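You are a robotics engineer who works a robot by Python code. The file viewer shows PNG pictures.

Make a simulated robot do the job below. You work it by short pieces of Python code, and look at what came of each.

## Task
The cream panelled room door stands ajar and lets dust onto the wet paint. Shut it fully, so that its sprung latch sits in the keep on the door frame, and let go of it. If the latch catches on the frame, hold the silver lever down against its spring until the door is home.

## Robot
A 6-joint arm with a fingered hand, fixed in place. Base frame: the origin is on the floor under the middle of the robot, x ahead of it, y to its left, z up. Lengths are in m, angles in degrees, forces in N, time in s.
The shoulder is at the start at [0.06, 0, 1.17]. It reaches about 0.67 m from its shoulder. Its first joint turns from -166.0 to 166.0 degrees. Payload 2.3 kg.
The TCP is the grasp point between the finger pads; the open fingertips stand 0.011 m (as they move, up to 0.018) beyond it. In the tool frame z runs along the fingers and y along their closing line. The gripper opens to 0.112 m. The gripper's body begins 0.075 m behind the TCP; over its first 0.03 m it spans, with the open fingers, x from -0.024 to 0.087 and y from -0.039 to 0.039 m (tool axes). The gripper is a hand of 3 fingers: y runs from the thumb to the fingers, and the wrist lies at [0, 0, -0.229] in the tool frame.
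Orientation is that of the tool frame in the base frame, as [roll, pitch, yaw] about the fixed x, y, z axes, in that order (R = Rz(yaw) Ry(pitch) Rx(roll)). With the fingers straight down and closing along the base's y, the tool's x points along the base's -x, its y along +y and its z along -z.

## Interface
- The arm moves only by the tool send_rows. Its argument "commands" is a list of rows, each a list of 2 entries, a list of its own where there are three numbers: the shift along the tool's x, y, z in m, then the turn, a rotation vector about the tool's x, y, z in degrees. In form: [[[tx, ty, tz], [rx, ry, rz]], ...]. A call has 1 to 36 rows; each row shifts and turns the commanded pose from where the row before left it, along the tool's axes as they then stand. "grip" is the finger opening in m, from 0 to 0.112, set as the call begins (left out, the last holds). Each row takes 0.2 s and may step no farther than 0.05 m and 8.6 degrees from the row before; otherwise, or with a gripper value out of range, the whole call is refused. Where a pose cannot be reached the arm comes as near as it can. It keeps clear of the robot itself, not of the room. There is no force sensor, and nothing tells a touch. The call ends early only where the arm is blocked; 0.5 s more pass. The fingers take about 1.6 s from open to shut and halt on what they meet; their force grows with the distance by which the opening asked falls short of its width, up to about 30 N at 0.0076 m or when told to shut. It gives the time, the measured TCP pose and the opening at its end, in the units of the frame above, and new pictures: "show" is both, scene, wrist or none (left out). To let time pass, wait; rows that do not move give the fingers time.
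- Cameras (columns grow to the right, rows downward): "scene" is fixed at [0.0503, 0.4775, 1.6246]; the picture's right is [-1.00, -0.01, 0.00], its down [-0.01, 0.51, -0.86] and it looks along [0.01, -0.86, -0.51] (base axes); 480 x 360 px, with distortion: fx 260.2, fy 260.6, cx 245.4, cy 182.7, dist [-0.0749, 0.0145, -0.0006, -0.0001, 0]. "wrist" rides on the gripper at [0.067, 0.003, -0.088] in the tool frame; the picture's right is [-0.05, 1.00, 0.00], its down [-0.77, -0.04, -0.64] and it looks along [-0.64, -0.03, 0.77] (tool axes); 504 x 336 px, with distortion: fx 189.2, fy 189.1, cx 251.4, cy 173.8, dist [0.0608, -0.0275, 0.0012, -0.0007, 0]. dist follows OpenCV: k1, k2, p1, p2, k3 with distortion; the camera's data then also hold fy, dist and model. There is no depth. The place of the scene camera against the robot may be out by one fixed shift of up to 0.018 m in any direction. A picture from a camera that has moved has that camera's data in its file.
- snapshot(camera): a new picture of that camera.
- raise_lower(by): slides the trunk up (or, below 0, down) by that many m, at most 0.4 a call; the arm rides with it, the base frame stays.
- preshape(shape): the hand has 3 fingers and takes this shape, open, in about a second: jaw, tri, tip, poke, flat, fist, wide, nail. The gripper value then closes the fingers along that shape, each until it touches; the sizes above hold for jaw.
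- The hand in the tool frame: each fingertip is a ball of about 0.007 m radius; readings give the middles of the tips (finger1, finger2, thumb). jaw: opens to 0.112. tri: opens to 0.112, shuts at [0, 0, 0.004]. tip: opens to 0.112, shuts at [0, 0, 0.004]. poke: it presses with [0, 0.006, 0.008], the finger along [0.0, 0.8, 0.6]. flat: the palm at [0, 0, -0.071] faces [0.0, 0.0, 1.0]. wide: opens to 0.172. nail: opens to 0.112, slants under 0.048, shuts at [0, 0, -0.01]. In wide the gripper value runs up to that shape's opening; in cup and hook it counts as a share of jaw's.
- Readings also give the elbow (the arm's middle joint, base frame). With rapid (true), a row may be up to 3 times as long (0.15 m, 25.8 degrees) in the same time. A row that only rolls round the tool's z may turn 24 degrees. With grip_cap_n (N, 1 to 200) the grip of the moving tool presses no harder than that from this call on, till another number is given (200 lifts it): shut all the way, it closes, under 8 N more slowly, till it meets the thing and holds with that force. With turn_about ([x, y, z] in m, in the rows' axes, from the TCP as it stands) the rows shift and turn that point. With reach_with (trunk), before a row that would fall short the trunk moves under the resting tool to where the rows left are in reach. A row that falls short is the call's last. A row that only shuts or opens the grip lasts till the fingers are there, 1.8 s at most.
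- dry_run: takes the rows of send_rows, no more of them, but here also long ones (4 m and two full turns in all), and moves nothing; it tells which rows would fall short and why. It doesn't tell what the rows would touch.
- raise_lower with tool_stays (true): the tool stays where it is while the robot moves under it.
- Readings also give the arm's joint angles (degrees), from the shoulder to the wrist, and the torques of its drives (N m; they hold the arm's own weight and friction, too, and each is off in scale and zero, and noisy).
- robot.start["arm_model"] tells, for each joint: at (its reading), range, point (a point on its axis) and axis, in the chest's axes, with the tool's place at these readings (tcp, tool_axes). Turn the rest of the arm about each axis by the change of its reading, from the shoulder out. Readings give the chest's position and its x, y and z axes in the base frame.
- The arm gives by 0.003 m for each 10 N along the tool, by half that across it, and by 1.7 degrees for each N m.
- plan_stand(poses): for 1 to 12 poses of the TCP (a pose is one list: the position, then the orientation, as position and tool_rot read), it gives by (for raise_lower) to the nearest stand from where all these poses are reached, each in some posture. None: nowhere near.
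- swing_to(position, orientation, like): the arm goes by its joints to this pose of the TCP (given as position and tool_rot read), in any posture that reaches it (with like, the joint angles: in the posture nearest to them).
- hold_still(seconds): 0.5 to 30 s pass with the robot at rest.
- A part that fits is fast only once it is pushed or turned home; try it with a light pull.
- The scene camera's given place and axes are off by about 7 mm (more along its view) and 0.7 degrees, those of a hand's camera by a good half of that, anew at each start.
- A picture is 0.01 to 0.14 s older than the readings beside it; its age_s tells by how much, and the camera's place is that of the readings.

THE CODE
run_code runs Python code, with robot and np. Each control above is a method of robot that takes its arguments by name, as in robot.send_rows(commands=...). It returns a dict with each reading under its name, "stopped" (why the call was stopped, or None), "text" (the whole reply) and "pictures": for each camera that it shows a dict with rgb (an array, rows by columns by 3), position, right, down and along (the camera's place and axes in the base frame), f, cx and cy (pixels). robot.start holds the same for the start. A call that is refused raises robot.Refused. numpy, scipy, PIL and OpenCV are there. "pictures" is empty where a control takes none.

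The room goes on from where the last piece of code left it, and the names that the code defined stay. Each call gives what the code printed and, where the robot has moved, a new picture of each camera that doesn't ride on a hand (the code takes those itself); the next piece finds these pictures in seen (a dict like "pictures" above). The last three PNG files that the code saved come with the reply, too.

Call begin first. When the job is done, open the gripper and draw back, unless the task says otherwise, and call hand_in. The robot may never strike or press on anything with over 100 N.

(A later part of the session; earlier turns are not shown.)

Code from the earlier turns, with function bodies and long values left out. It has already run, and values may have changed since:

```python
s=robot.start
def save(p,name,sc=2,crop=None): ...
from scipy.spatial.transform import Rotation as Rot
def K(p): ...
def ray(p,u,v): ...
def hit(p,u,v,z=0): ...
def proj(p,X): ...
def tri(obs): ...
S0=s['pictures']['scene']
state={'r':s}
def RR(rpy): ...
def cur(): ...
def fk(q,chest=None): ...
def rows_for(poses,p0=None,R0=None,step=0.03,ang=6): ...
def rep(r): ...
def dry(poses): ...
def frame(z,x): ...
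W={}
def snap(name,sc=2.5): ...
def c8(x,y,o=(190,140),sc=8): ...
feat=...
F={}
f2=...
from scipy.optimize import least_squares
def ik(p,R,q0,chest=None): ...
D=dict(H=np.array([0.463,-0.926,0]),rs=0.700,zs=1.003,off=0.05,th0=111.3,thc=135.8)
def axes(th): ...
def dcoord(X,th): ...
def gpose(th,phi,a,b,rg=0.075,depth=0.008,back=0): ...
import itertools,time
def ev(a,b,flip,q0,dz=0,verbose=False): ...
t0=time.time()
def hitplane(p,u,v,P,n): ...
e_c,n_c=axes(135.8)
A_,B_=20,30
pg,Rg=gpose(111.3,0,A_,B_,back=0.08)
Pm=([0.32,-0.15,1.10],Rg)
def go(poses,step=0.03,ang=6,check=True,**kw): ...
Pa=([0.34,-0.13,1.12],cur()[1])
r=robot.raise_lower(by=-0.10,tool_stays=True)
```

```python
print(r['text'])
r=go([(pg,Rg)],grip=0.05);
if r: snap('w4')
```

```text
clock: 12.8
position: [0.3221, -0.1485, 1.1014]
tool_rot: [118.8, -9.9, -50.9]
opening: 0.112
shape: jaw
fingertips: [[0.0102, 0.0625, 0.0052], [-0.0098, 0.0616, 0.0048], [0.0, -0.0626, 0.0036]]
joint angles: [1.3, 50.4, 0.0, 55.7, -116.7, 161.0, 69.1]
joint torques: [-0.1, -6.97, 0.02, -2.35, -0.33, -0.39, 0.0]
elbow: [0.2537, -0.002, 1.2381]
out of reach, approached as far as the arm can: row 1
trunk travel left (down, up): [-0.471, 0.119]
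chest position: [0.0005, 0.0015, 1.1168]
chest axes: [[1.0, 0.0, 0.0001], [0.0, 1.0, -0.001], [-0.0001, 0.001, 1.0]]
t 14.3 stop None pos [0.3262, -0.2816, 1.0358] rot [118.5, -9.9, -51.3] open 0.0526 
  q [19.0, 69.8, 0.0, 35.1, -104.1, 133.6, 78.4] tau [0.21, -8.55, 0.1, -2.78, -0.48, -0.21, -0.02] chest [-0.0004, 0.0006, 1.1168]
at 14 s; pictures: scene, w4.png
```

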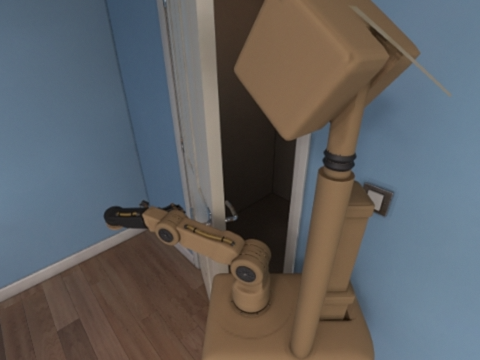

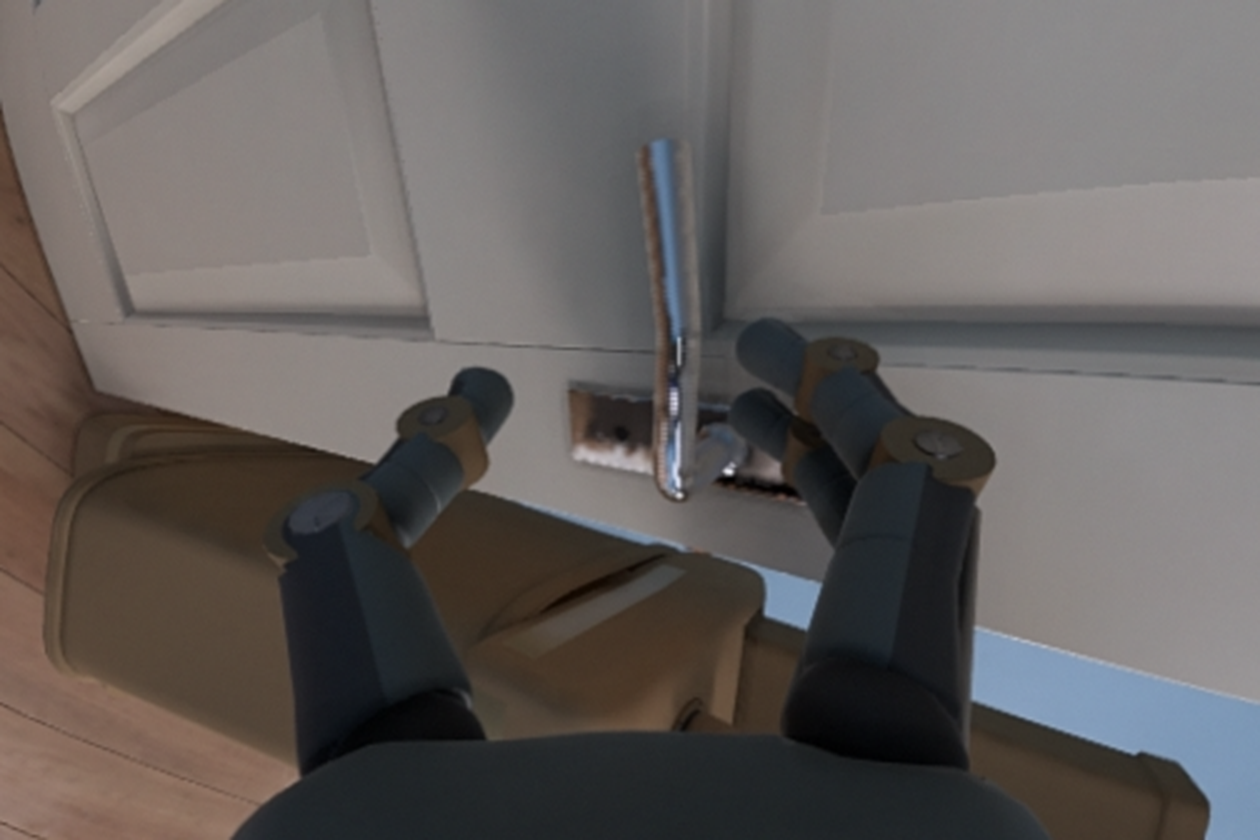

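```python
def c25(x,y): return c8(x,y,(0,0),2.5)
ex={'keyhole':{'w3':(553,191),'w4':(622,433)},'pl_bl':{'w3':(517,236),'w4':(573,460)},'pl_br':{'w3':(508,157),'w4':(568,380)},'pl_tl':{'w3':(750,213)},'pl_tr':{'w3':(753,108)},'tip':{'w4':(665,141)},'bend':{'w3':(583,163),'w4':(676,480)},'latch':{'w3':(632,312)}}
for n,d in ex.items():
    a,b=feat[n]
    X,e=tri([(W['w1'],*c8(*a)),(W['w2'],*c8(*b))]+[(W[k],*c25(*v)) for k,v in d.items()]);F[n]=X;print(n,X,dcoord(X,111.3),e)
# lever centre line points in w4 against its line in w1/w3
def planeof(p,a,b):
    o,d1=ray(p,*a);_,d2=ray(p,*b);nn=np.cross(d1,d2);return o,nn/np.linalg.norm(nn)
o1,n1=planeof(W['w1'],c8(560,325),c8(900,447));o3,n3=planeof(W['w3'],c25(572,5),c25(577,130))
for uv in((665,150),(669,240),(674,330),(676,420)):
    print(uv,dcoord(hitplane(W['w4'],*c25(*uv),o1,n1),111.3),dcoord(hitplane(W['w4'],*c25(*uv),o3,n3),111.3))
save(W['w4'],'a.png',6,(210,40,340,220))
r=robot.raise_lower(by=-0.04,tool_stays=True);rep(r);state['cmd']=None
```

```text
keyhole [ 0.2063 -0.275   0.958 ] [ 0.6998 -0.0027  0.958 ] [array([0.2, 2. ]), array([0.6, 1.3]), array([-1.5,  2.1]), array([-2.8,  0.8])]
pl_bl [ 0.1982 -0.2555  0.9243] [ 0.7209 -0.0032  0.9243] [array([-0.1,  1.6]), array([0.4, 1. ]), array([-1.8,  1.4]), array([-1.6,  0.3])]
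pl_br [ 0.2067 -0.3002  0.9171] [ 0.6762 -0.0114  0.9171] [array([-0.1,  1.5]), array([0.9, 1.8]), array([-1.7,  2.1]), array([-2.8,  0.9])]
pl_tl [ 0.2038 -0.2529  1.0768] [0.7213 0.003  1.0768] [array([0.7, 1.5]), array([-0.4,  0.8]), array([-3.3,  1.6])]
pl_tr [ 0.2204 -0.2887  1.0774] [0.6819 0.0054 1.0774] [array([0.9, 1.5]), array([0. , 0.6]), array([-3.1,  2.9])]
tip [ 0.3005 -0.3629  1.0142] [0.5837 0.0532 1.0142] [array([0.6, 1.4]), array([0. , 1.1]), array([-5.7,  3.4])]
bend [ 0.2501 -0.2604  1.0124] [0.6975 0.0434 1.0124] [array([0.1, 2.3]), array([0.2, 2. ]), array([-3.1,  1.3]), array([-3.6,  1.3])]
latch [ 0.1642 -0.2168  0.9967] [ 0.7693 -0.0208  0.9967] [array([0.1, 0.9]), array([0.9, 1. ]), array([-2. ,  1.8])]
(665, 150) [0.5884 0.0714 1.0281] [0.5769 0.0185 1.0015]
(669, 240) [0.6095 0.0738 1.0301] [0.6073 0.029  1.0078]
(674, 330) [0.6324 0.0773 1.0329] [0.6375 0.041  1.0152]
(676, 420) [0.6579 0.0784 1.0337] [0.6687 0.0481 1.019 ]
t 15.6 stop None pos [0.3279, -0.282, 1.0347] rot [118.5, -9.9, -51.2] open 0.049 
  q [19.0, 69.0, 0.0, 25.1, -115.4, 144.9, 60.7] tau [0.06, -8.47, -0.02, -2.78, -0.46, -0.44, 0.01] chest [-0.0008, 0.0001, 1.0748]
at 16 s; pictures: scene, a.png
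```

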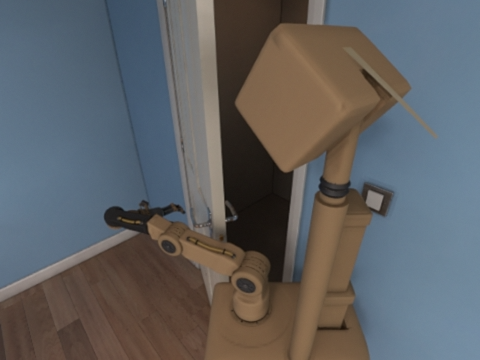

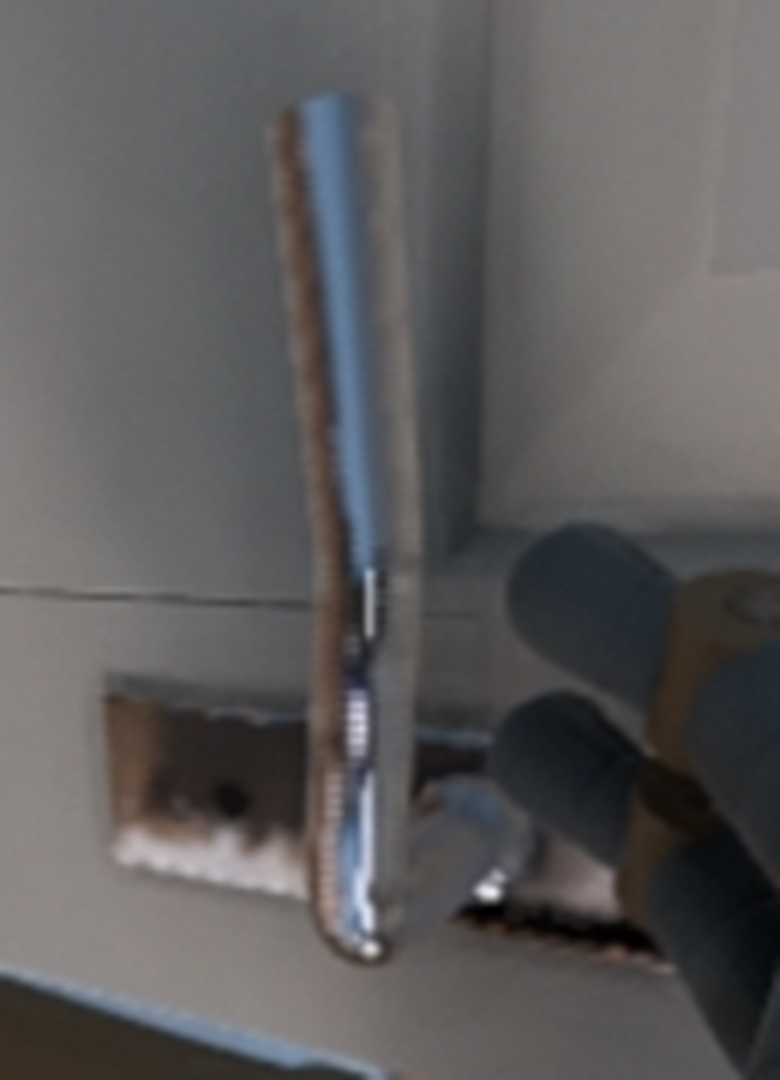

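```python
OBS={}
for n,(a,b) in feat.items(): OBS[n]={'w1':c8(*a),'w2':c8(*b)}
for n,(a,b) in f2.items(): OBS[n]={'w1':c25(*a),'w2':c25(*b)}
for n,d in ex.items():
    for k,v in d.items(): OBS[n][k]=c25(*v)
OBS['tip']['w4']=c8(333,103,(210,40),6)
OBS['keyhole']['w4']=c8(232,797,(210,40),6)
OBS['botfree'].update(w3=c25(93,302),w4=c25(95,390))
OBS['panelc'].update(w3=c25(121,212),w4=c25(127,316))
OBS['lowpanel_top']={'w1':c25(645,344),'w2':c25(651,306),'w3':c25(391,146),'w4':c25(434,340)}
del OBS['hinge1'],OBS['panel2'],OBS['bend']
names=list(OBS)
def adj(p,x):
    Rm=np.stack([p['right'],p['down'],p['along']],1)
    R2=Rm@Rot.from_rotvec(np.radians(x[:3])).as_matrix()
    q=dict(p);q['position']=p['position']+Rm@x[3:6];q['right'],q['down'],q['along']=R2.T;return q
X0=np.array([tri([(W[k],*v) for k,v in OBS[n].items()])[0] for n in names])
def res(x):
    cams={k:adj(W[k],x) for k in('w1','w2','w3','w4')};out=[x[:3]/0.5,x[3:6]/0.004]
    for i,n in enumerate(names):
        X=x[6+3*i:9+3*i]
        for k,v in OBS[n].items(): out.append((proj(cams[k],X)[0]-v)/0.7)
        if n.startswith('bot'): out.append([(X[2]-0.008)/0.004])
    return np.concatenate(out)
o=least_squares(res,np.r_[np.zeros(6),X0.ravel()],loss='soft_l1',x_scale='jac')
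CAL=o.x[:6];print(CAL,np.sqrt(np.mean(o.fun**2)))
for i,n in enumerate(names):
    F[n]=o.x[6+3*i:9+3*i];print(n,F[n],dcoord(F[n],111.3),[(proj(adj(W[k],CAL),F[n])[0]-v).round(1).tolist() for k,v in OBS[n].items()])
# check with fingertips in w1
p1=np.array([0.3817,-0.1024,1.1504]);R1=RR([-178.2,12.2,53.3])
T=p1+R1.apply(np.array(s['fingertips']))
print(proj(W['w1'],T)*2.5+1.25,proj(adj(W['w1'],CAL),T)*2.5+1.25)
```

```text
[-0.2956  0.0873  0.112  -0.0017  0.0022  0.0008] 0.3963919244784531
keyhole [ 0.2061 -0.2732  0.9604] [ 0.7015 -0.0023  0.9604] [[0.0, 0.5], [0.3, -0.2], [0.2, 0.1], [-0.3, 0.1]]
pl_bl [ 0.199  -0.2531  0.9279] [ 0.7228 -0.0015  0.9279] [[-0.3, 0.1], [-0.1, -0.5], [-0.4, -0.2], [0.6, -0.1]]
pl_br [ 0.2071 -0.2978  0.9208] [ 0.6783 -0.0102  0.9208] [[-0.3, 0.2], [0.5, 0.5], [-0.1, 0.1], [-0.4, 0.2]]
pl_tl [ 0.2012 -0.2521  1.0783] [0.723  0.0009 1.0783] [[0.0, 0.4], [-0.8, -0.1], [-0.2, -0.3]]
pl_tr [ 0.2148 -0.2908  1.0773] [ 0.6819 -0.0005  1.0773] [[0.0, 0.4], [0.1, -0.3], [-0.0, 0.1]]
tip [ 0.2984 -0.362   1.016 ] [0.5853 0.0515 1.016 ] [[0.2, 0.1], [-0.3, -0.0], [-0.0, -0.0]]
latch [ 0.1653 -0.215   1.0004] [ 0.7706 -0.0191  1.0004] [[-0.0, -0.2], [0.3, -0.0], [0.2, 0.2]]
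panel [ 0.2199 -0.3189  1.0075] [ 0.6539 -0.0059  1.0075] [[0.1, -0.5], [0.0, 0.4]]
botfree [ 0.1784 -0.2155  0.0085] [ 0.7653 -0.0071  0.0085] [[0.0, -0.2], [-0.1, 0.0], [-0.2, 0.2], [0.3, -0.5]]
bothinge [ 0.4596 -0.9368  0.0079] [-0.0088 -0.0071  0.0079] [[0.4, 0.1], [-0.3, -0.0]]
panelc [ 0.2132 -0.322   0.2456] [ 0.6535 -0.0133  0.2456] [[0.1, 0.2], [-0.4, 0.1], [-0.0, 0.1], [-0.2, -0.1]]
lowpanel_top [ 0.217  -0.3145  0.817 ] [ 0.6591 -0.007   0.817 ] [[0.3, -0.7], [0.2, -0.3], [0.3, 0.1], [0.3, -0.0]]
[[914.4924 356.8455]
 [884.0913 428.6565]
 [374.3379 418.7647]] [[924.117  343.0521]
 [892.2221 416.703 ]
 [378.7485 407.4276]]
at 16 s; pictures: none, as the robot has not moved
```

```python
C={k:adj(W[k],CAL) for k in W}
l1=[c8(*v) for v in((540,318),(620,343),(700,375),(780,410),(850,432),(905,447))]
l2=[c8(*v) for v in((480,250),(560,264),(650,283),(740,300),(850,313),(980,320))]
def dense(l):
    l=np.array(l);t=np.linspace(0,len(l)-1,150);return np.stack([np.interp(t,range(len(l)),l[:,i]) for i in(0,1)],1)
for uv in((334,110),(345,280),(360,450),(368,600),(364,750),(360,870)):
    o4,d4=ray(C['w4'],*c8(*uv,(210,40),6));ts=np.linspace(0.1,0.3,400);X=o4+ts[:,None]*d4
    outs=[]
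    for k,l in(('w1',l1),('w2',l2)):
        pr=proj(C[k],X);dd=np.linalg.norm(pr[:,None]-dense(l)[None],axis=2).min(1);i=dd.argmin();outs.append(dcoord(X[i],111.3))
    print(uv,outs,'dist',ts[i])
# neck: boss centre
print(dcoord(tri([(C['w1'],*c8(415,410)),(C['w2'],*c8(392,385)),(C['w4'],*c8(472,835,(210,40),6)),(C['w3'],*c25(637,180))])[0],111.3))
print(dcoord(tri([(C['w1'],*c8(510,320)),(C['w2'],*c8(445,248)),(C['w4'],*c8(360,915,(210,40),6)),(C['w3'],*c25(583,163))])[0],111.3))
```

```text
(334, 110) [array([0.5856, 0.0496, 1.0152]), array([0.586 , 0.0514, 1.0161])] dist 0.16666666666666669
(345, 280) [array([0.6048, 0.0508, 1.017 ]), array([0.6043, 0.045 , 1.0141])] dist 0.17067669172932332
(360, 450) [array([0.6256, 0.0543, 1.0206]), array([0.626 , 0.0462, 1.0166])] dist 0.16817042606516291
(368, 600) [array([0.6444, 0.059 , 1.0237]), array([0.6464, 0.0487, 1.0189])] dist 0.16716791979949874
(364, 750) [array([0.665 , 0.0606, 1.0236]), array([0.6689, 0.0493, 1.0182])] dist 0.17218045112781954
(360, 870) [array([0.6837, 0.0599, 1.0224]), array([0.6894, 0.0479, 1.0165])] dist 0.18120300751879698
[ 0.7016 -0.0021  1.0165]
[0.6996 0.0437 1.0143]
at 16 s; pictures: none, as the robot has not moved
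```

```python
D.update(H=np.array([0.463,-0.926,0]),rs=0.7015,zs=1.0165,off=0.049)
RG=0.08
def gp(th,phi=0,back=0): return gpose(th,phi,A_,B_,rg=RG,depth=0.002,back=back)
r=go([gp(111.3,0,0.06),gp(111.3,0,0.028)],step=0.012)
snap('w5');print(r['fingertips'])
```

```text
t 17.0 stop None pos [0.299, -0.3137, 1.0297] rot [118.5, -10.0, -51.2] open 0.049 
  q [24.3, 58.2, 0.0, 48.7, -100.0, 124.4, 83.1] tau [0.44, -8.05, 0.01, -2.94, -0.51, -0.12, -0.05] chest [-0.001, -0.0001, 1.0748]
[[0.0101, 0.0311, 0.0044], [-0.0101, 0.0321, 0.0049], [0.0002, -0.0324, 0.0043]]
at 17 s; pictures: scene, w5.png
```

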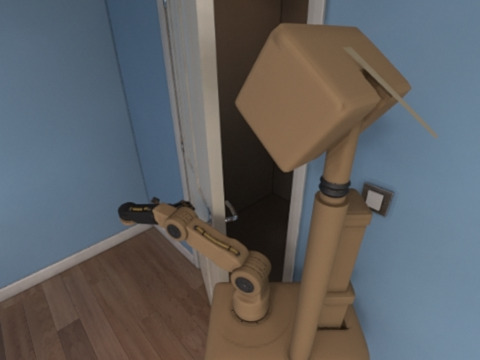

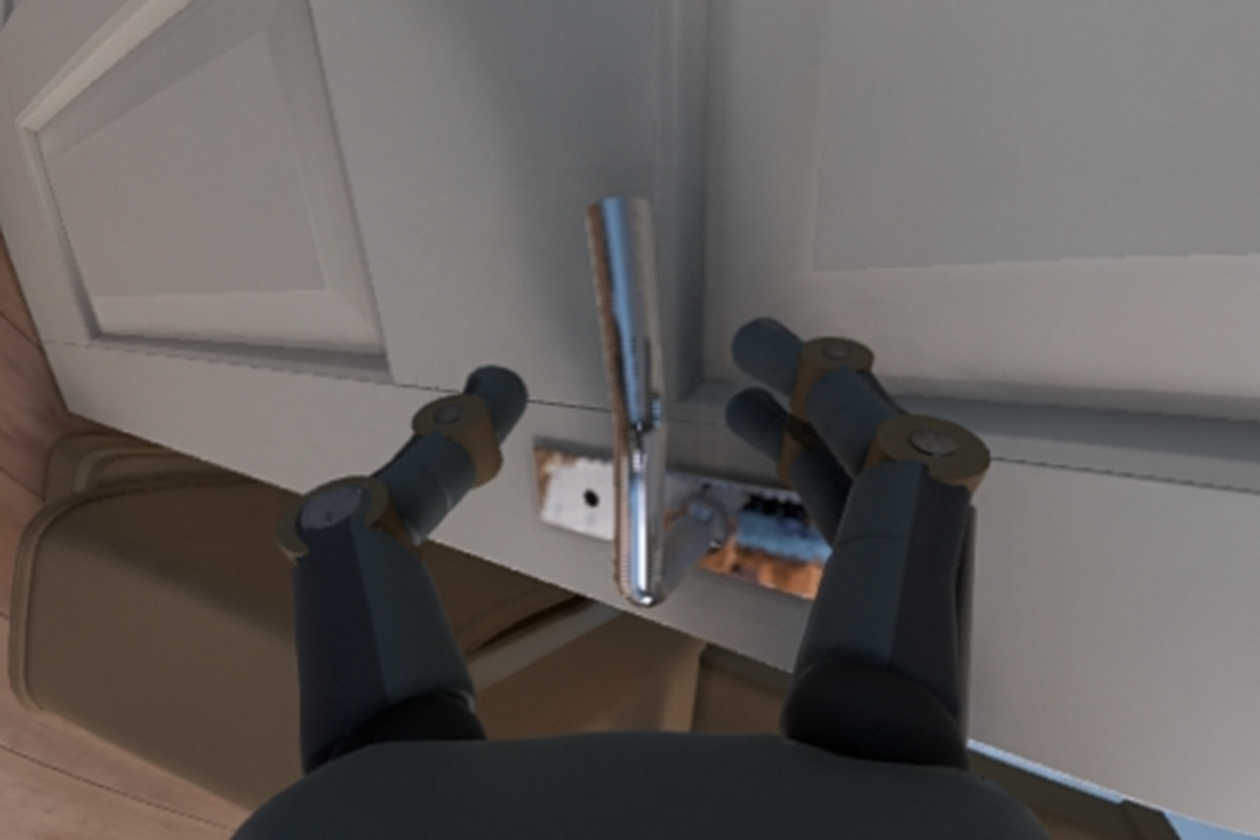

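```python
C['w5']=adj(W['w5'],CAL)
print(proj(C['w5'],[F['tip'],F['keyhole']])*2.5+1.25)
print(dcoord(tri([(C['w4'],*OBS['tip']['w4']),(C['w5'],*c25(618,203)),(C['w1'],*OBS['tip']['w1']),(C['w2'],*OBS['tip']['w2'])])[0],111.3))
r=go([gp(111.3,0,0.0)],step=0.007)
snap('w6');print(r['fingertips'])
```

```text
[[613.4761 200.1608]
 [590.4282 495.9087]]
[0.5856 0.0518 1.0165]
t 18.3 stop None pos [0.2806, -0.33, 1.0168] rot [118.5, -9.9, -51.2] open 0.049 
  q [27.4, 55.9, 0.0, 57.0, -95.6, 115.6, 91.6] tau [0.35, -8.02, -0.03, -3.06, -0.48, -0.12, 0.0] chest [-0.001, -0.0001, 1.0748]
[[0.0101, 0.0311, 0.0044], [-0.0101, 0.0321, 0.0049], [0.0002, -0.0324, 0.0043]]
at 18 s; pictures: scene, w6.png
```

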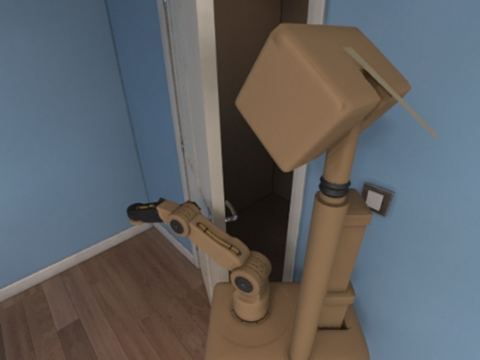

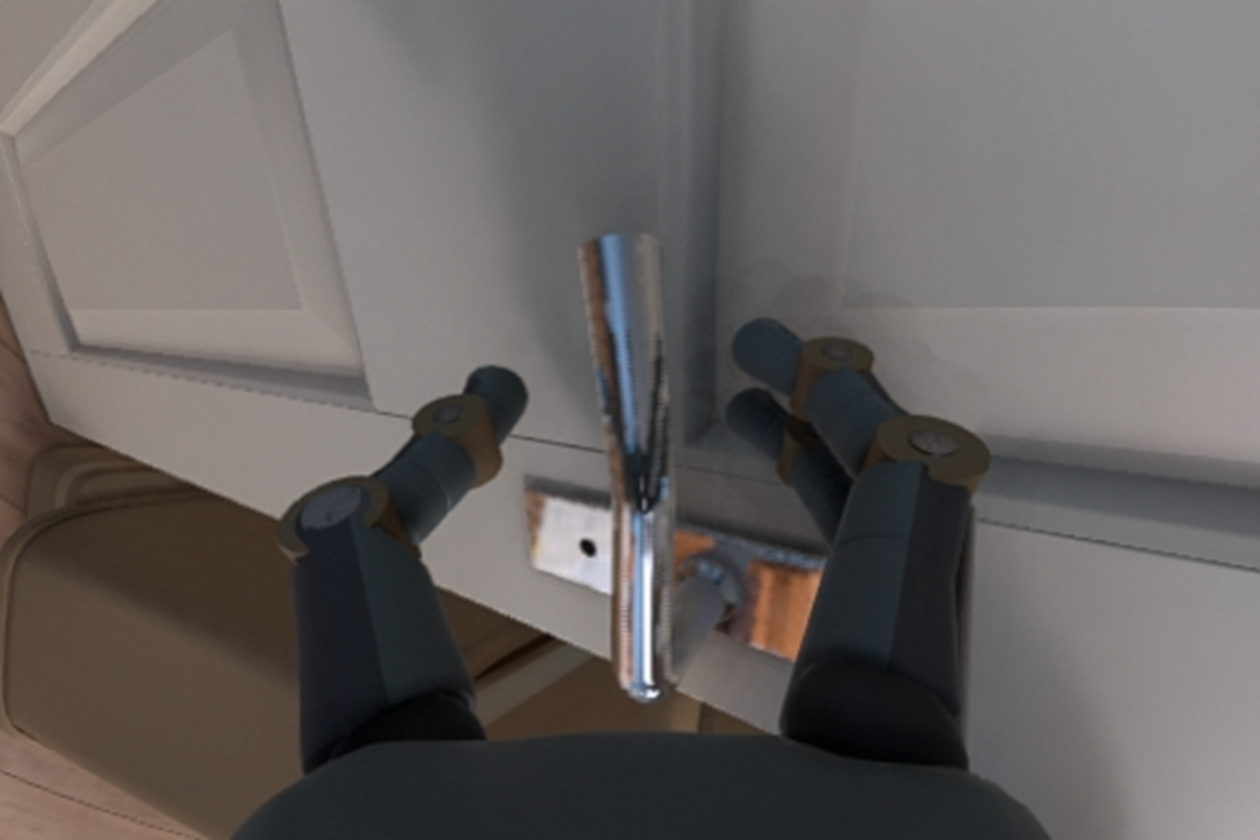

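```python
Z=[[0,0,0],[0,0,0]]
r=robot.send_rows(commands=[Z]*3,grip=0.025);rep(r)
r=robot.send_rows(commands=[Z]*5,grip=0.0);rep(r);print(r['fingertips'])
snap('w7')
```

```text
t 19.9 stop None pos [0.2809, -0.3299, 1.017] rot [118.5, -9.9, -51.2] open 0.0245 
  q [27.4, 55.9, 0.0, 57.0, -95.6, 115.6, 91.5] tau [0.47, -7.73, -0.15, -2.96, -0.52, -0.1, 0.01] chest [-0.001, -0.0001, 1.0748]
t 22.0 stop None pos [0.2812, -0.3326, 1.0134] rot [118.4, -9.8, -51.3] open 0.0032 
  q [27.5, 56.4, 0.0, 56.6, -95.7, 115.7, 91.6] tau [0.35, -11.95, 0.06, -4.67, -2.9, -1.01, 0.01] chest [0.0, 0.0005, 1.0748]
[[0.0099, 0.0081, 0.002], [-0.0096, -0.0024, -0.0001], [0.0003, -0.0042, 0.0015]]
at 22 s; pictures: scene, w7.png
```

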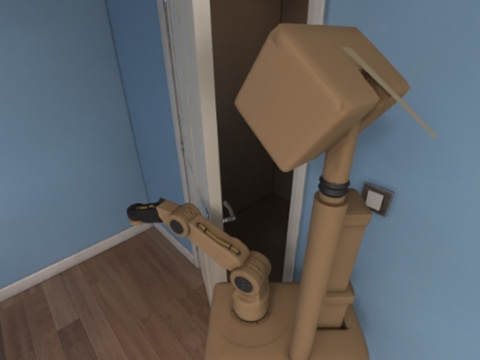

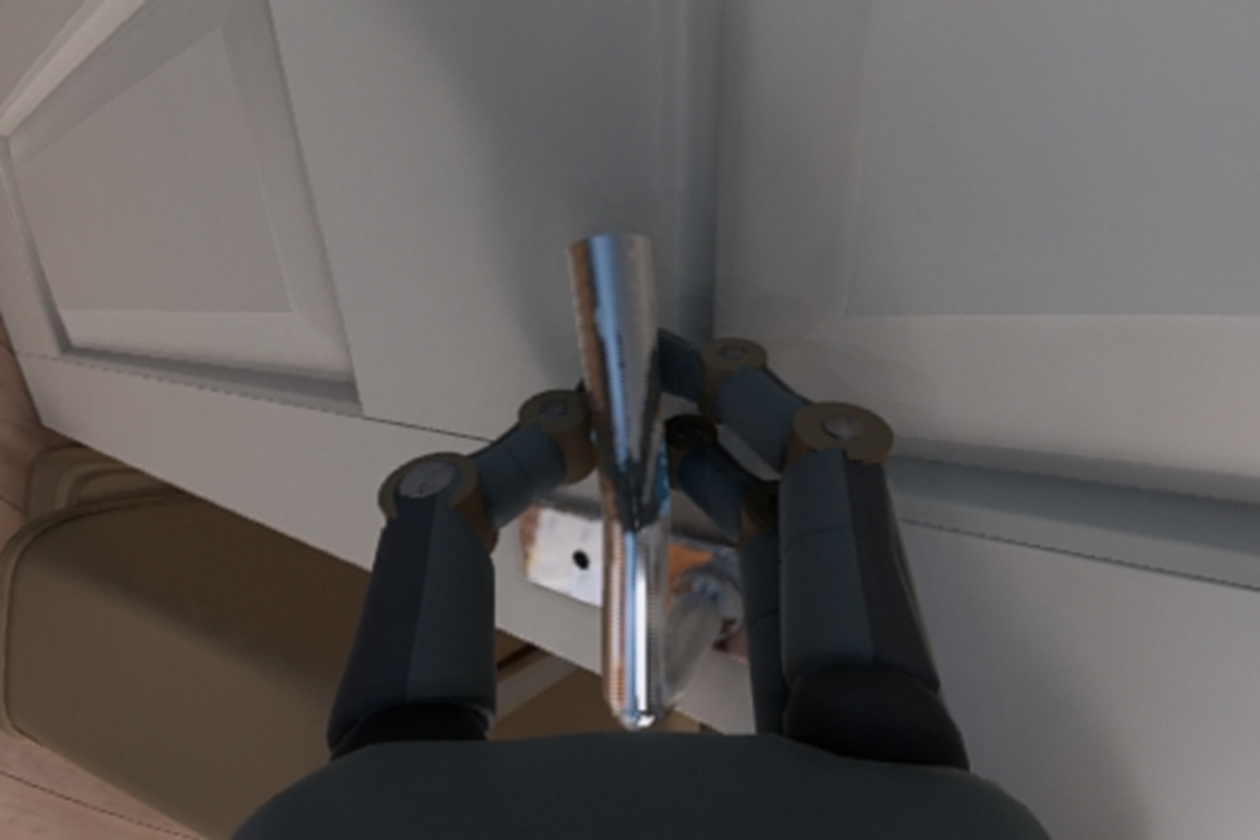

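```python
r=robot.send_rows(commands=[Z]*4,grip=0.035);rep(r);print(r['fingertips'])
snap('w8');C['w8']=adj(W['w8'],CAL);C['w6']=adj(W['w6'],CAL)
print(proj(C['w6'],[F['tip'],F['keyhole'],F['botfree']])*2.5+1.25)
print(proj(C['w8'],[F['tip'],F['keyhole'],F['botfree']])*2.5+1.25)
```

```text
t 24.0 stop None pos [0.2817, -0.3307, 1.0151] rot [118.4, -9.8, -51.3] open 0.0344 
  q [27.5, 56.3, 0.0, 56.2, -95.9, 116.1, 91.0] tau [0.3, -7.76, 0.11, -2.95, -0.52, -0.1, 0.0] chest [-0.0002, 0.0004, 1.0735]
[[0.0104, 0.0231, 0.0056], [-0.0097, 0.0236, 0.0042], [0.0002, -0.025, 0.0031]]
[[610.7653 239.7753]
 [586.0316 545.2922]
 [ 48.8005 420.291 ]]
[[607.8324 244.8753]
 [585.1626 543.386 ]
 [ 49.3561 419.9628]]
at 24 s; pictures: scene, w8.png
```

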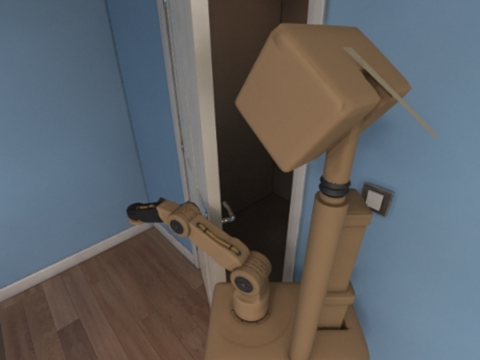

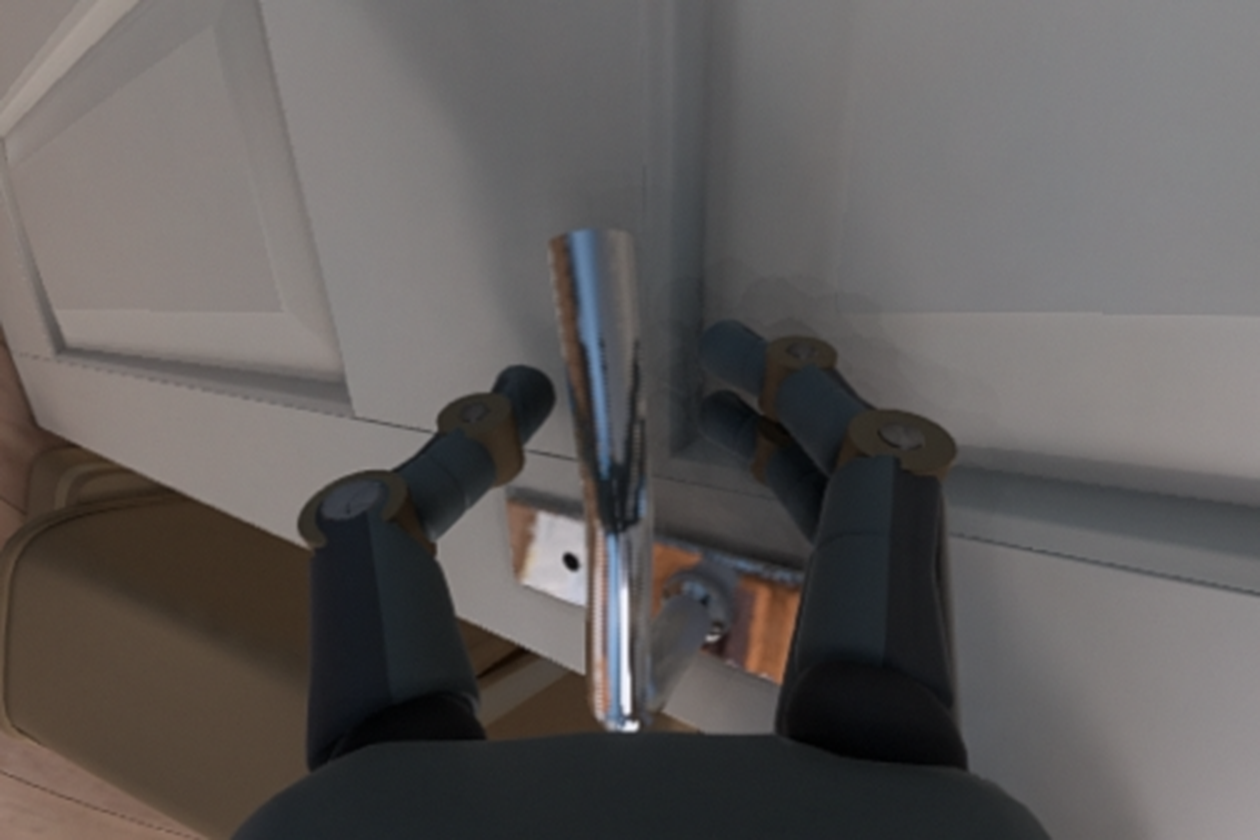

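```python
def dpt(c,th):
    e,n=axes(th);return D['H']+c[0]*e+c[1]*n+np.array([0,0,c[2]])
kh,e_=tri([(C[k],*v) for k,v in OBS['keyhole'].items()]+[(C['w5'],*c25(591,497)),(C['w6'],*c25(588,547))]);KH=dcoord(kh,111.3);print(KH,e_)
tp,e_=tri([(C[k],*v) for k,v in OBS['tip'].items()]+[(C['w5'],*c25(618,205)),(C['w6'],*c25(620,243))]);TP=dcoord(tp,111.3);print(TP,e_)
def fit_th(cam,obs,th0=111):
    o=least_squares(lambda t:np.concatenate([proj(cam,dpt(c,t[0]))[0]-np.array(v) for c,v in obs]),[th0]);return o.x[0],o.fun.round(1)
print(fit_th(C['w8'],[(KH,c25(571,561))]),fit_th(C['w8'],[(TP,c25(592,240))]),fit_th(C['w6'],[(KH,c25(588,547))]))
# lever line in w6 and w8
for k,th,uvs in(('w6',111.3,((620,245),(628,330),(637,420),(643,520),(642,620))),('w8',110.5,((592,242),(601,330),(610,420),(619,520),(620,620)))):
    e,n=axes(th)
    print([dcoord(hitplane(C[k],*c25(*uv),D['H']+n*0.050,n),th) for uv in uvs])
```

```text
[ 0.7018 -0.0019  0.9608] [array([-0. ,  0.5]), array([ 0.2, -0.1]), array([0.3, 0.3]), array([-0.2,  0.4]), array([-0.1, -0. ]), array([-0.7, -0.2])]
[0.586  0.0521 1.0171] [array([0.2, 0.3]), array([-0.4,  0.2]), array([0.9, 0.7]), array([-0.8, -0.9]), array([-2.5,  0.1])]
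(np.float64(110.35854557136437), array([-0.8, -1. ])) (np.float64(110.6433083907481), array([-0.4,  1.9])) (np.float64(111.3431723734278), array([-0.4, -0.4]))
[array([0.5862, 0.05  , 1.0171]), array([0.6026, 0.05  , 1.0181]), array([0.6223, 0.05  , 1.0193]), array([0.6473, 0.05  , 1.0198]), array([0.6771, 0.05  , 1.0182])]
[array([0.5856, 0.05  , 1.0169]), array([0.6017, 0.05  , 1.0177]), array([0.6204, 0.05  , 1.0186]), array([0.644 , 0.05  , 1.0195]), array([0.6718, 0.05  , 1.0183])]
at 24 s; pictures: none, as the robot has not moved
```

```python
D.update(zs=1.0185,off=0.0505)
state['cmd']=None
def gp(th,phi=0,back=0,a=None,b=None): return gpose(th,phi,A_ if a is None else a,B_ if b is None else b,rg=RG,depth=-0.003,back=back)
print(gp(110.45)[0])
r=go([gp(110.45)],step=0.004)
snap('w9')
r=robot.send_rows(commands=[Z]*3,grip=0.022);rep(r)
r=robot.send_rows(commands=[Z]*5,grip=0.0,grip_cap_n=12);rep(r);print(r['fingertips'])
snap('w10')
```

```text
[ 0.2951 -0.3242  1.0199]
t 25.1 stop None pos [0.294, -0.3246, 1.0203] rot [118.4, -9.9, -52.3] open 0.0344 
  q [26.0, 60.8, 0.0, 46.1, -99.9, 123.7, 83.1] tau [0.52, -7.73, 0.02, -2.94, -0.62, -0.16, -0.03] chest [-0.0001, 0.0005, 1.0735]
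t 26.4 stop None pos [0.2938, -0.3248, 1.0204] rot [118.4, -9.9, -52.3] open 0.0222 
  q [26.1, 60.7, 0.0, 46.2, -99.9, 123.7, 83.2] tau [0.48, -8.24, -0.09, -2.91, -0.54, -0.17, -0.02] chest [-0.0002, 0.0005, 1.0735]
t 28.6 stop None pos [0.2955, -0.324, 1.021] rot [118.4, -9.9, -52.3] open 0.0079 
  q [26.0, 61.0, 0.0, 45.7, -100.0, 123.9, 82.9] tau [0.34, -9.42, 0.02, -3.75, -1.6, -0.66, -0.04] chest [0.0, 0.0003, 1.0734]
[[0.0102, 0.0118, 0.004], [-0.0108, 0.0082, 0.0044], [-0.0003, -0.0125, 0.004]]
at 29 s; pictures: scene, w9.png, w10.png
```

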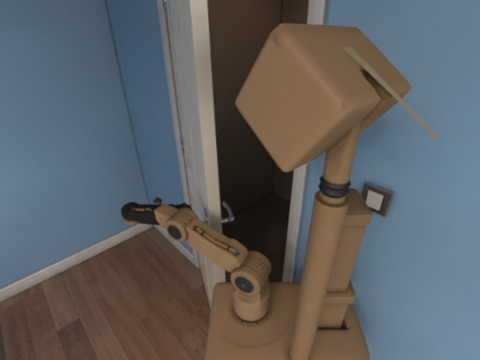

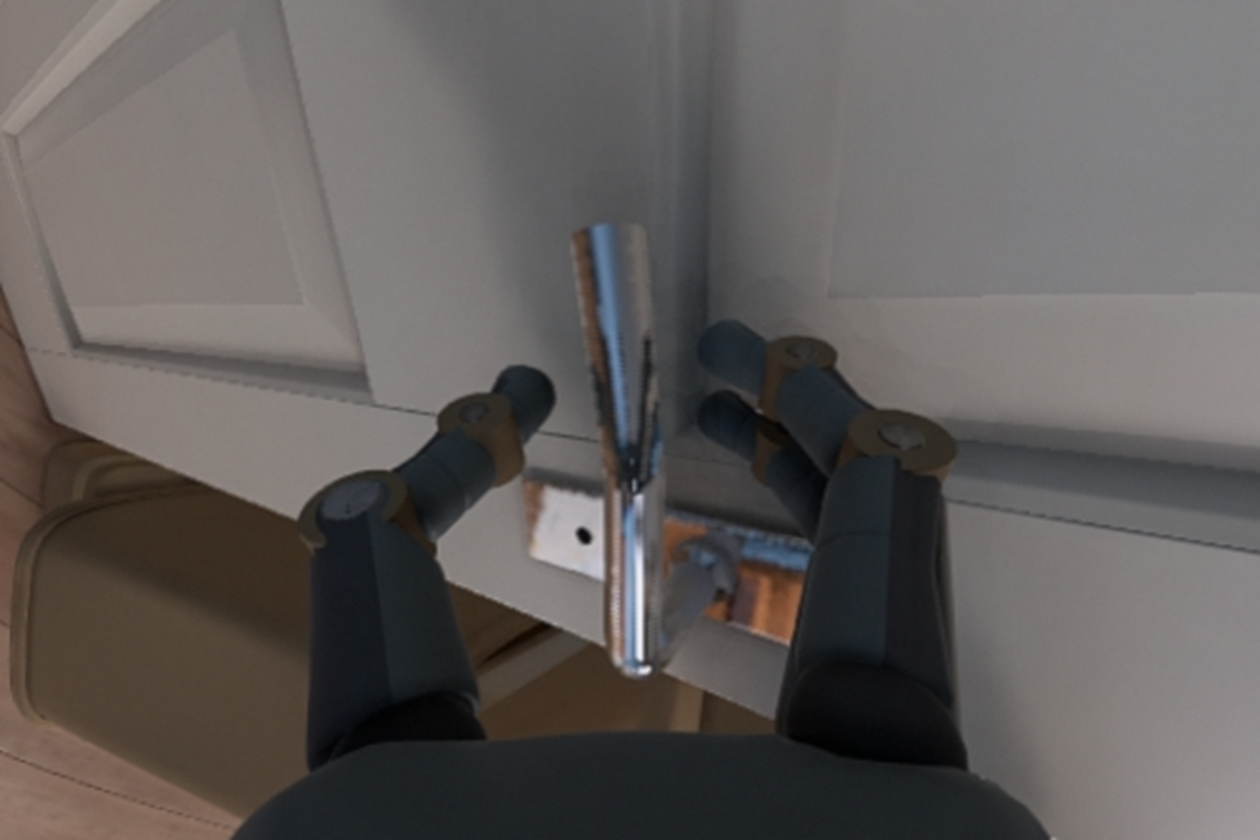

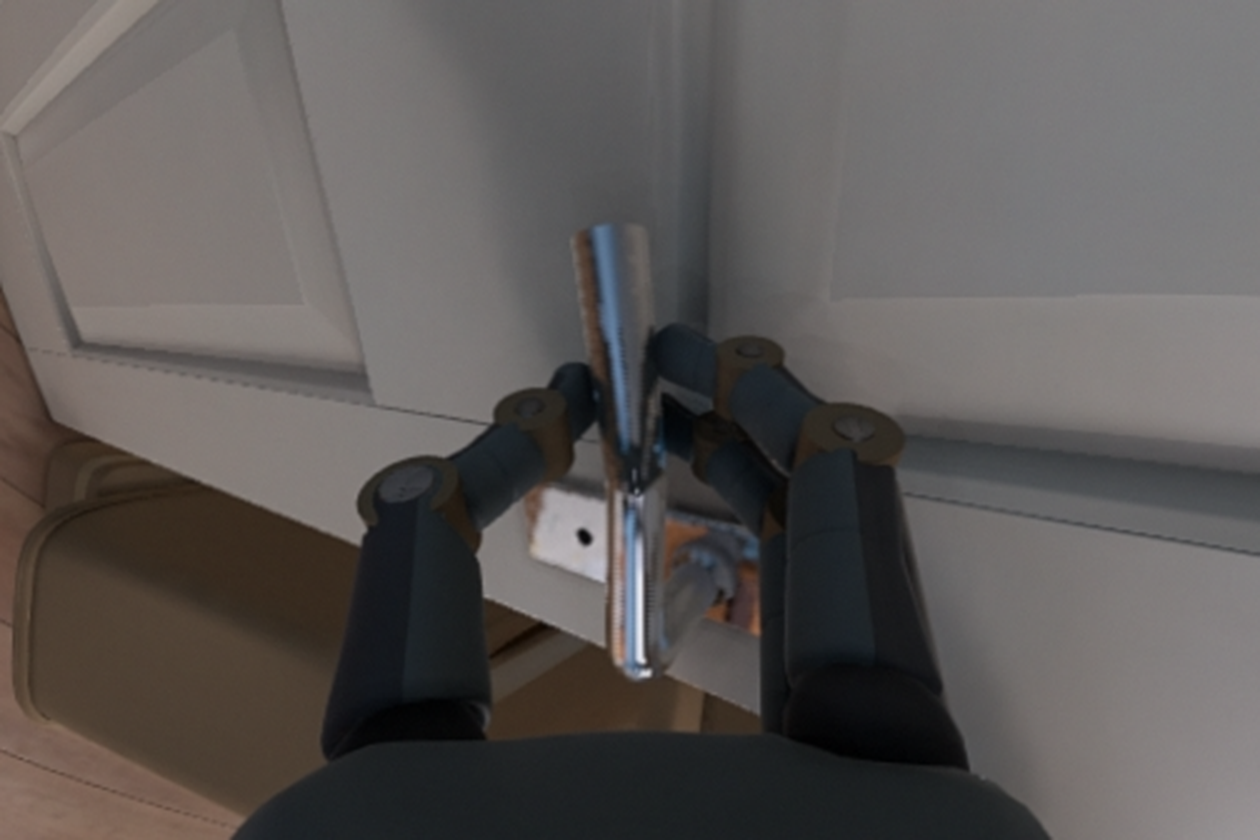

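```python
def arc(t0,t1,phi=0,n=None,a=None,b=None,ease=True):
    n=n or max(2,int(abs(t1-t0)/0.4))
    u=np.linspace(0,1,n+1)[1:]
    if ease:u=0.5-0.5*np.cos(np.pi*u)
    return [gp(t0+(t1-t0)*x,phi,0,a,b) for x in u]
def go(poses,step=0.03,ang=6,check=True,**kw):
    rows=rows_for(poses,step=step,ang=ang)
    if check:
        rr=rows if len(rows)<=36 else rows_for(poses[::2]+[poses[-1]],step=0.05,ang=8.5)
        t=robot.dry_run(commands=rr)['text']
        if 'every row is in reach' not in t: print('NOT MOVED',t);return None
    for i in range(0,len(rows),36):
        r=robot.send_rows(commands=rows[i:i+36],**kw); rep(r)
        if r['stopped'] or 'out of reach' in r['text']: print(r['text']); state['cmd']=None; return r
    state['cmd']=(np.array(poses[-1][0],float),poses[-1][1])
    print('  err mm',((np.array(r['position'])-state['cmd'][0])*1000).round(1),'tips',r['fingertips'])
    return r
r=go(arc(110.45,116,n=18));snap('w11')
```

```text
t 32.3 stop None pos [0.237, -0.3412, 1.0219] rot [118.5, -10.2, -46.8] open 0.0076 
  q [31.6, 41.7, 0.0, 83.5, -91.4, 97.8, 107.1] tau [1.16, -8.8, 0.05, -4.33, -2.11, -0.24, -0.02] chest [-0.0003, 0.0004, 1.0734]
  err mm [-0.7  2.1  2. ] tips [[0.0103, 0.0111, 0.0037], [-0.0104, 0.0069, 0.0042], [0.0005, -0.012, 0.0042]]
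at 32 s; pictures: scene, w11.png
```

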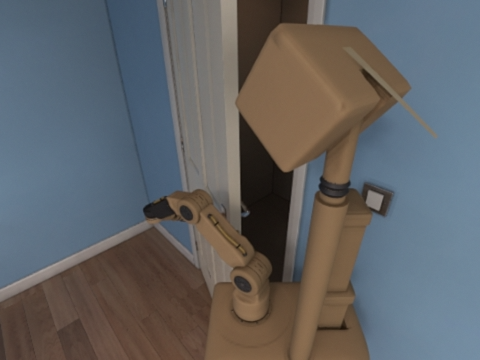

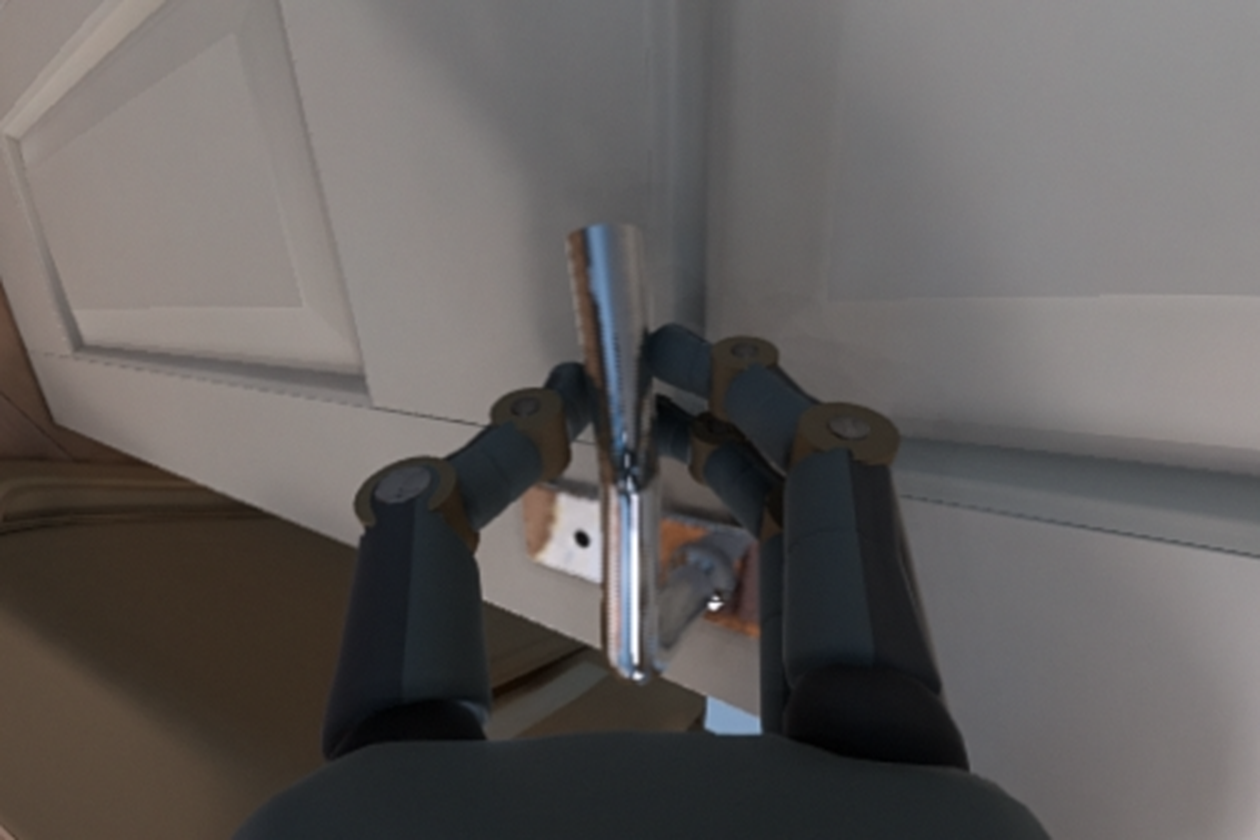

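```python
r=go(arc(116,122.5,n=18))
r=go(arc(122.5,129,n=18));snap('w12')
save(robot.snapshot(camera='scene')['pictures']['scene'],'scene.png',3)
```

```text
t 36.1 stop None pos [0.1711, -0.3699, 1.0203] rot [118.4, -10.0, -40.3] open 0.0088 
  q [42.2, 29.6, 0.0, 106.5, -96.1, 77.3, 120.3] tau [0.04, -8.94, -0.04, -5.09, -2.38, -0.15, -0.02] chest [-0.0007, 0.0005, 1.0757]
  err mm [-2.1  2.6  0.4] tips [[0.0103, 0.0111, 0.0037], [-0.0104, 0.0069, 0.0042], [-0.0002, -0.0116, 0.0026]]
t 39.9 stop None pos [0.1097, -0.4058, 1.02] rot [118.5, -10.1, -33.7] open 0.0093 
  q [57.4, 23.0, 0.0, 118.1, -108.5, 59.1, 130.2] tau [-0.59, -9.11, -0.12, -7.34, -2.57, 0.16, 0.03] chest [-0.0015, 0.0011, 1.074]
  err mm [-2.7  3.1  0.1] tips [[0.0094, 0.011, 0.0022], [-0.0104, 0.0069, 0.0042], [-0.0002, -0.0116, 0.0026]]
at 40 s; pictures: scene, w12.png, scene.png
```

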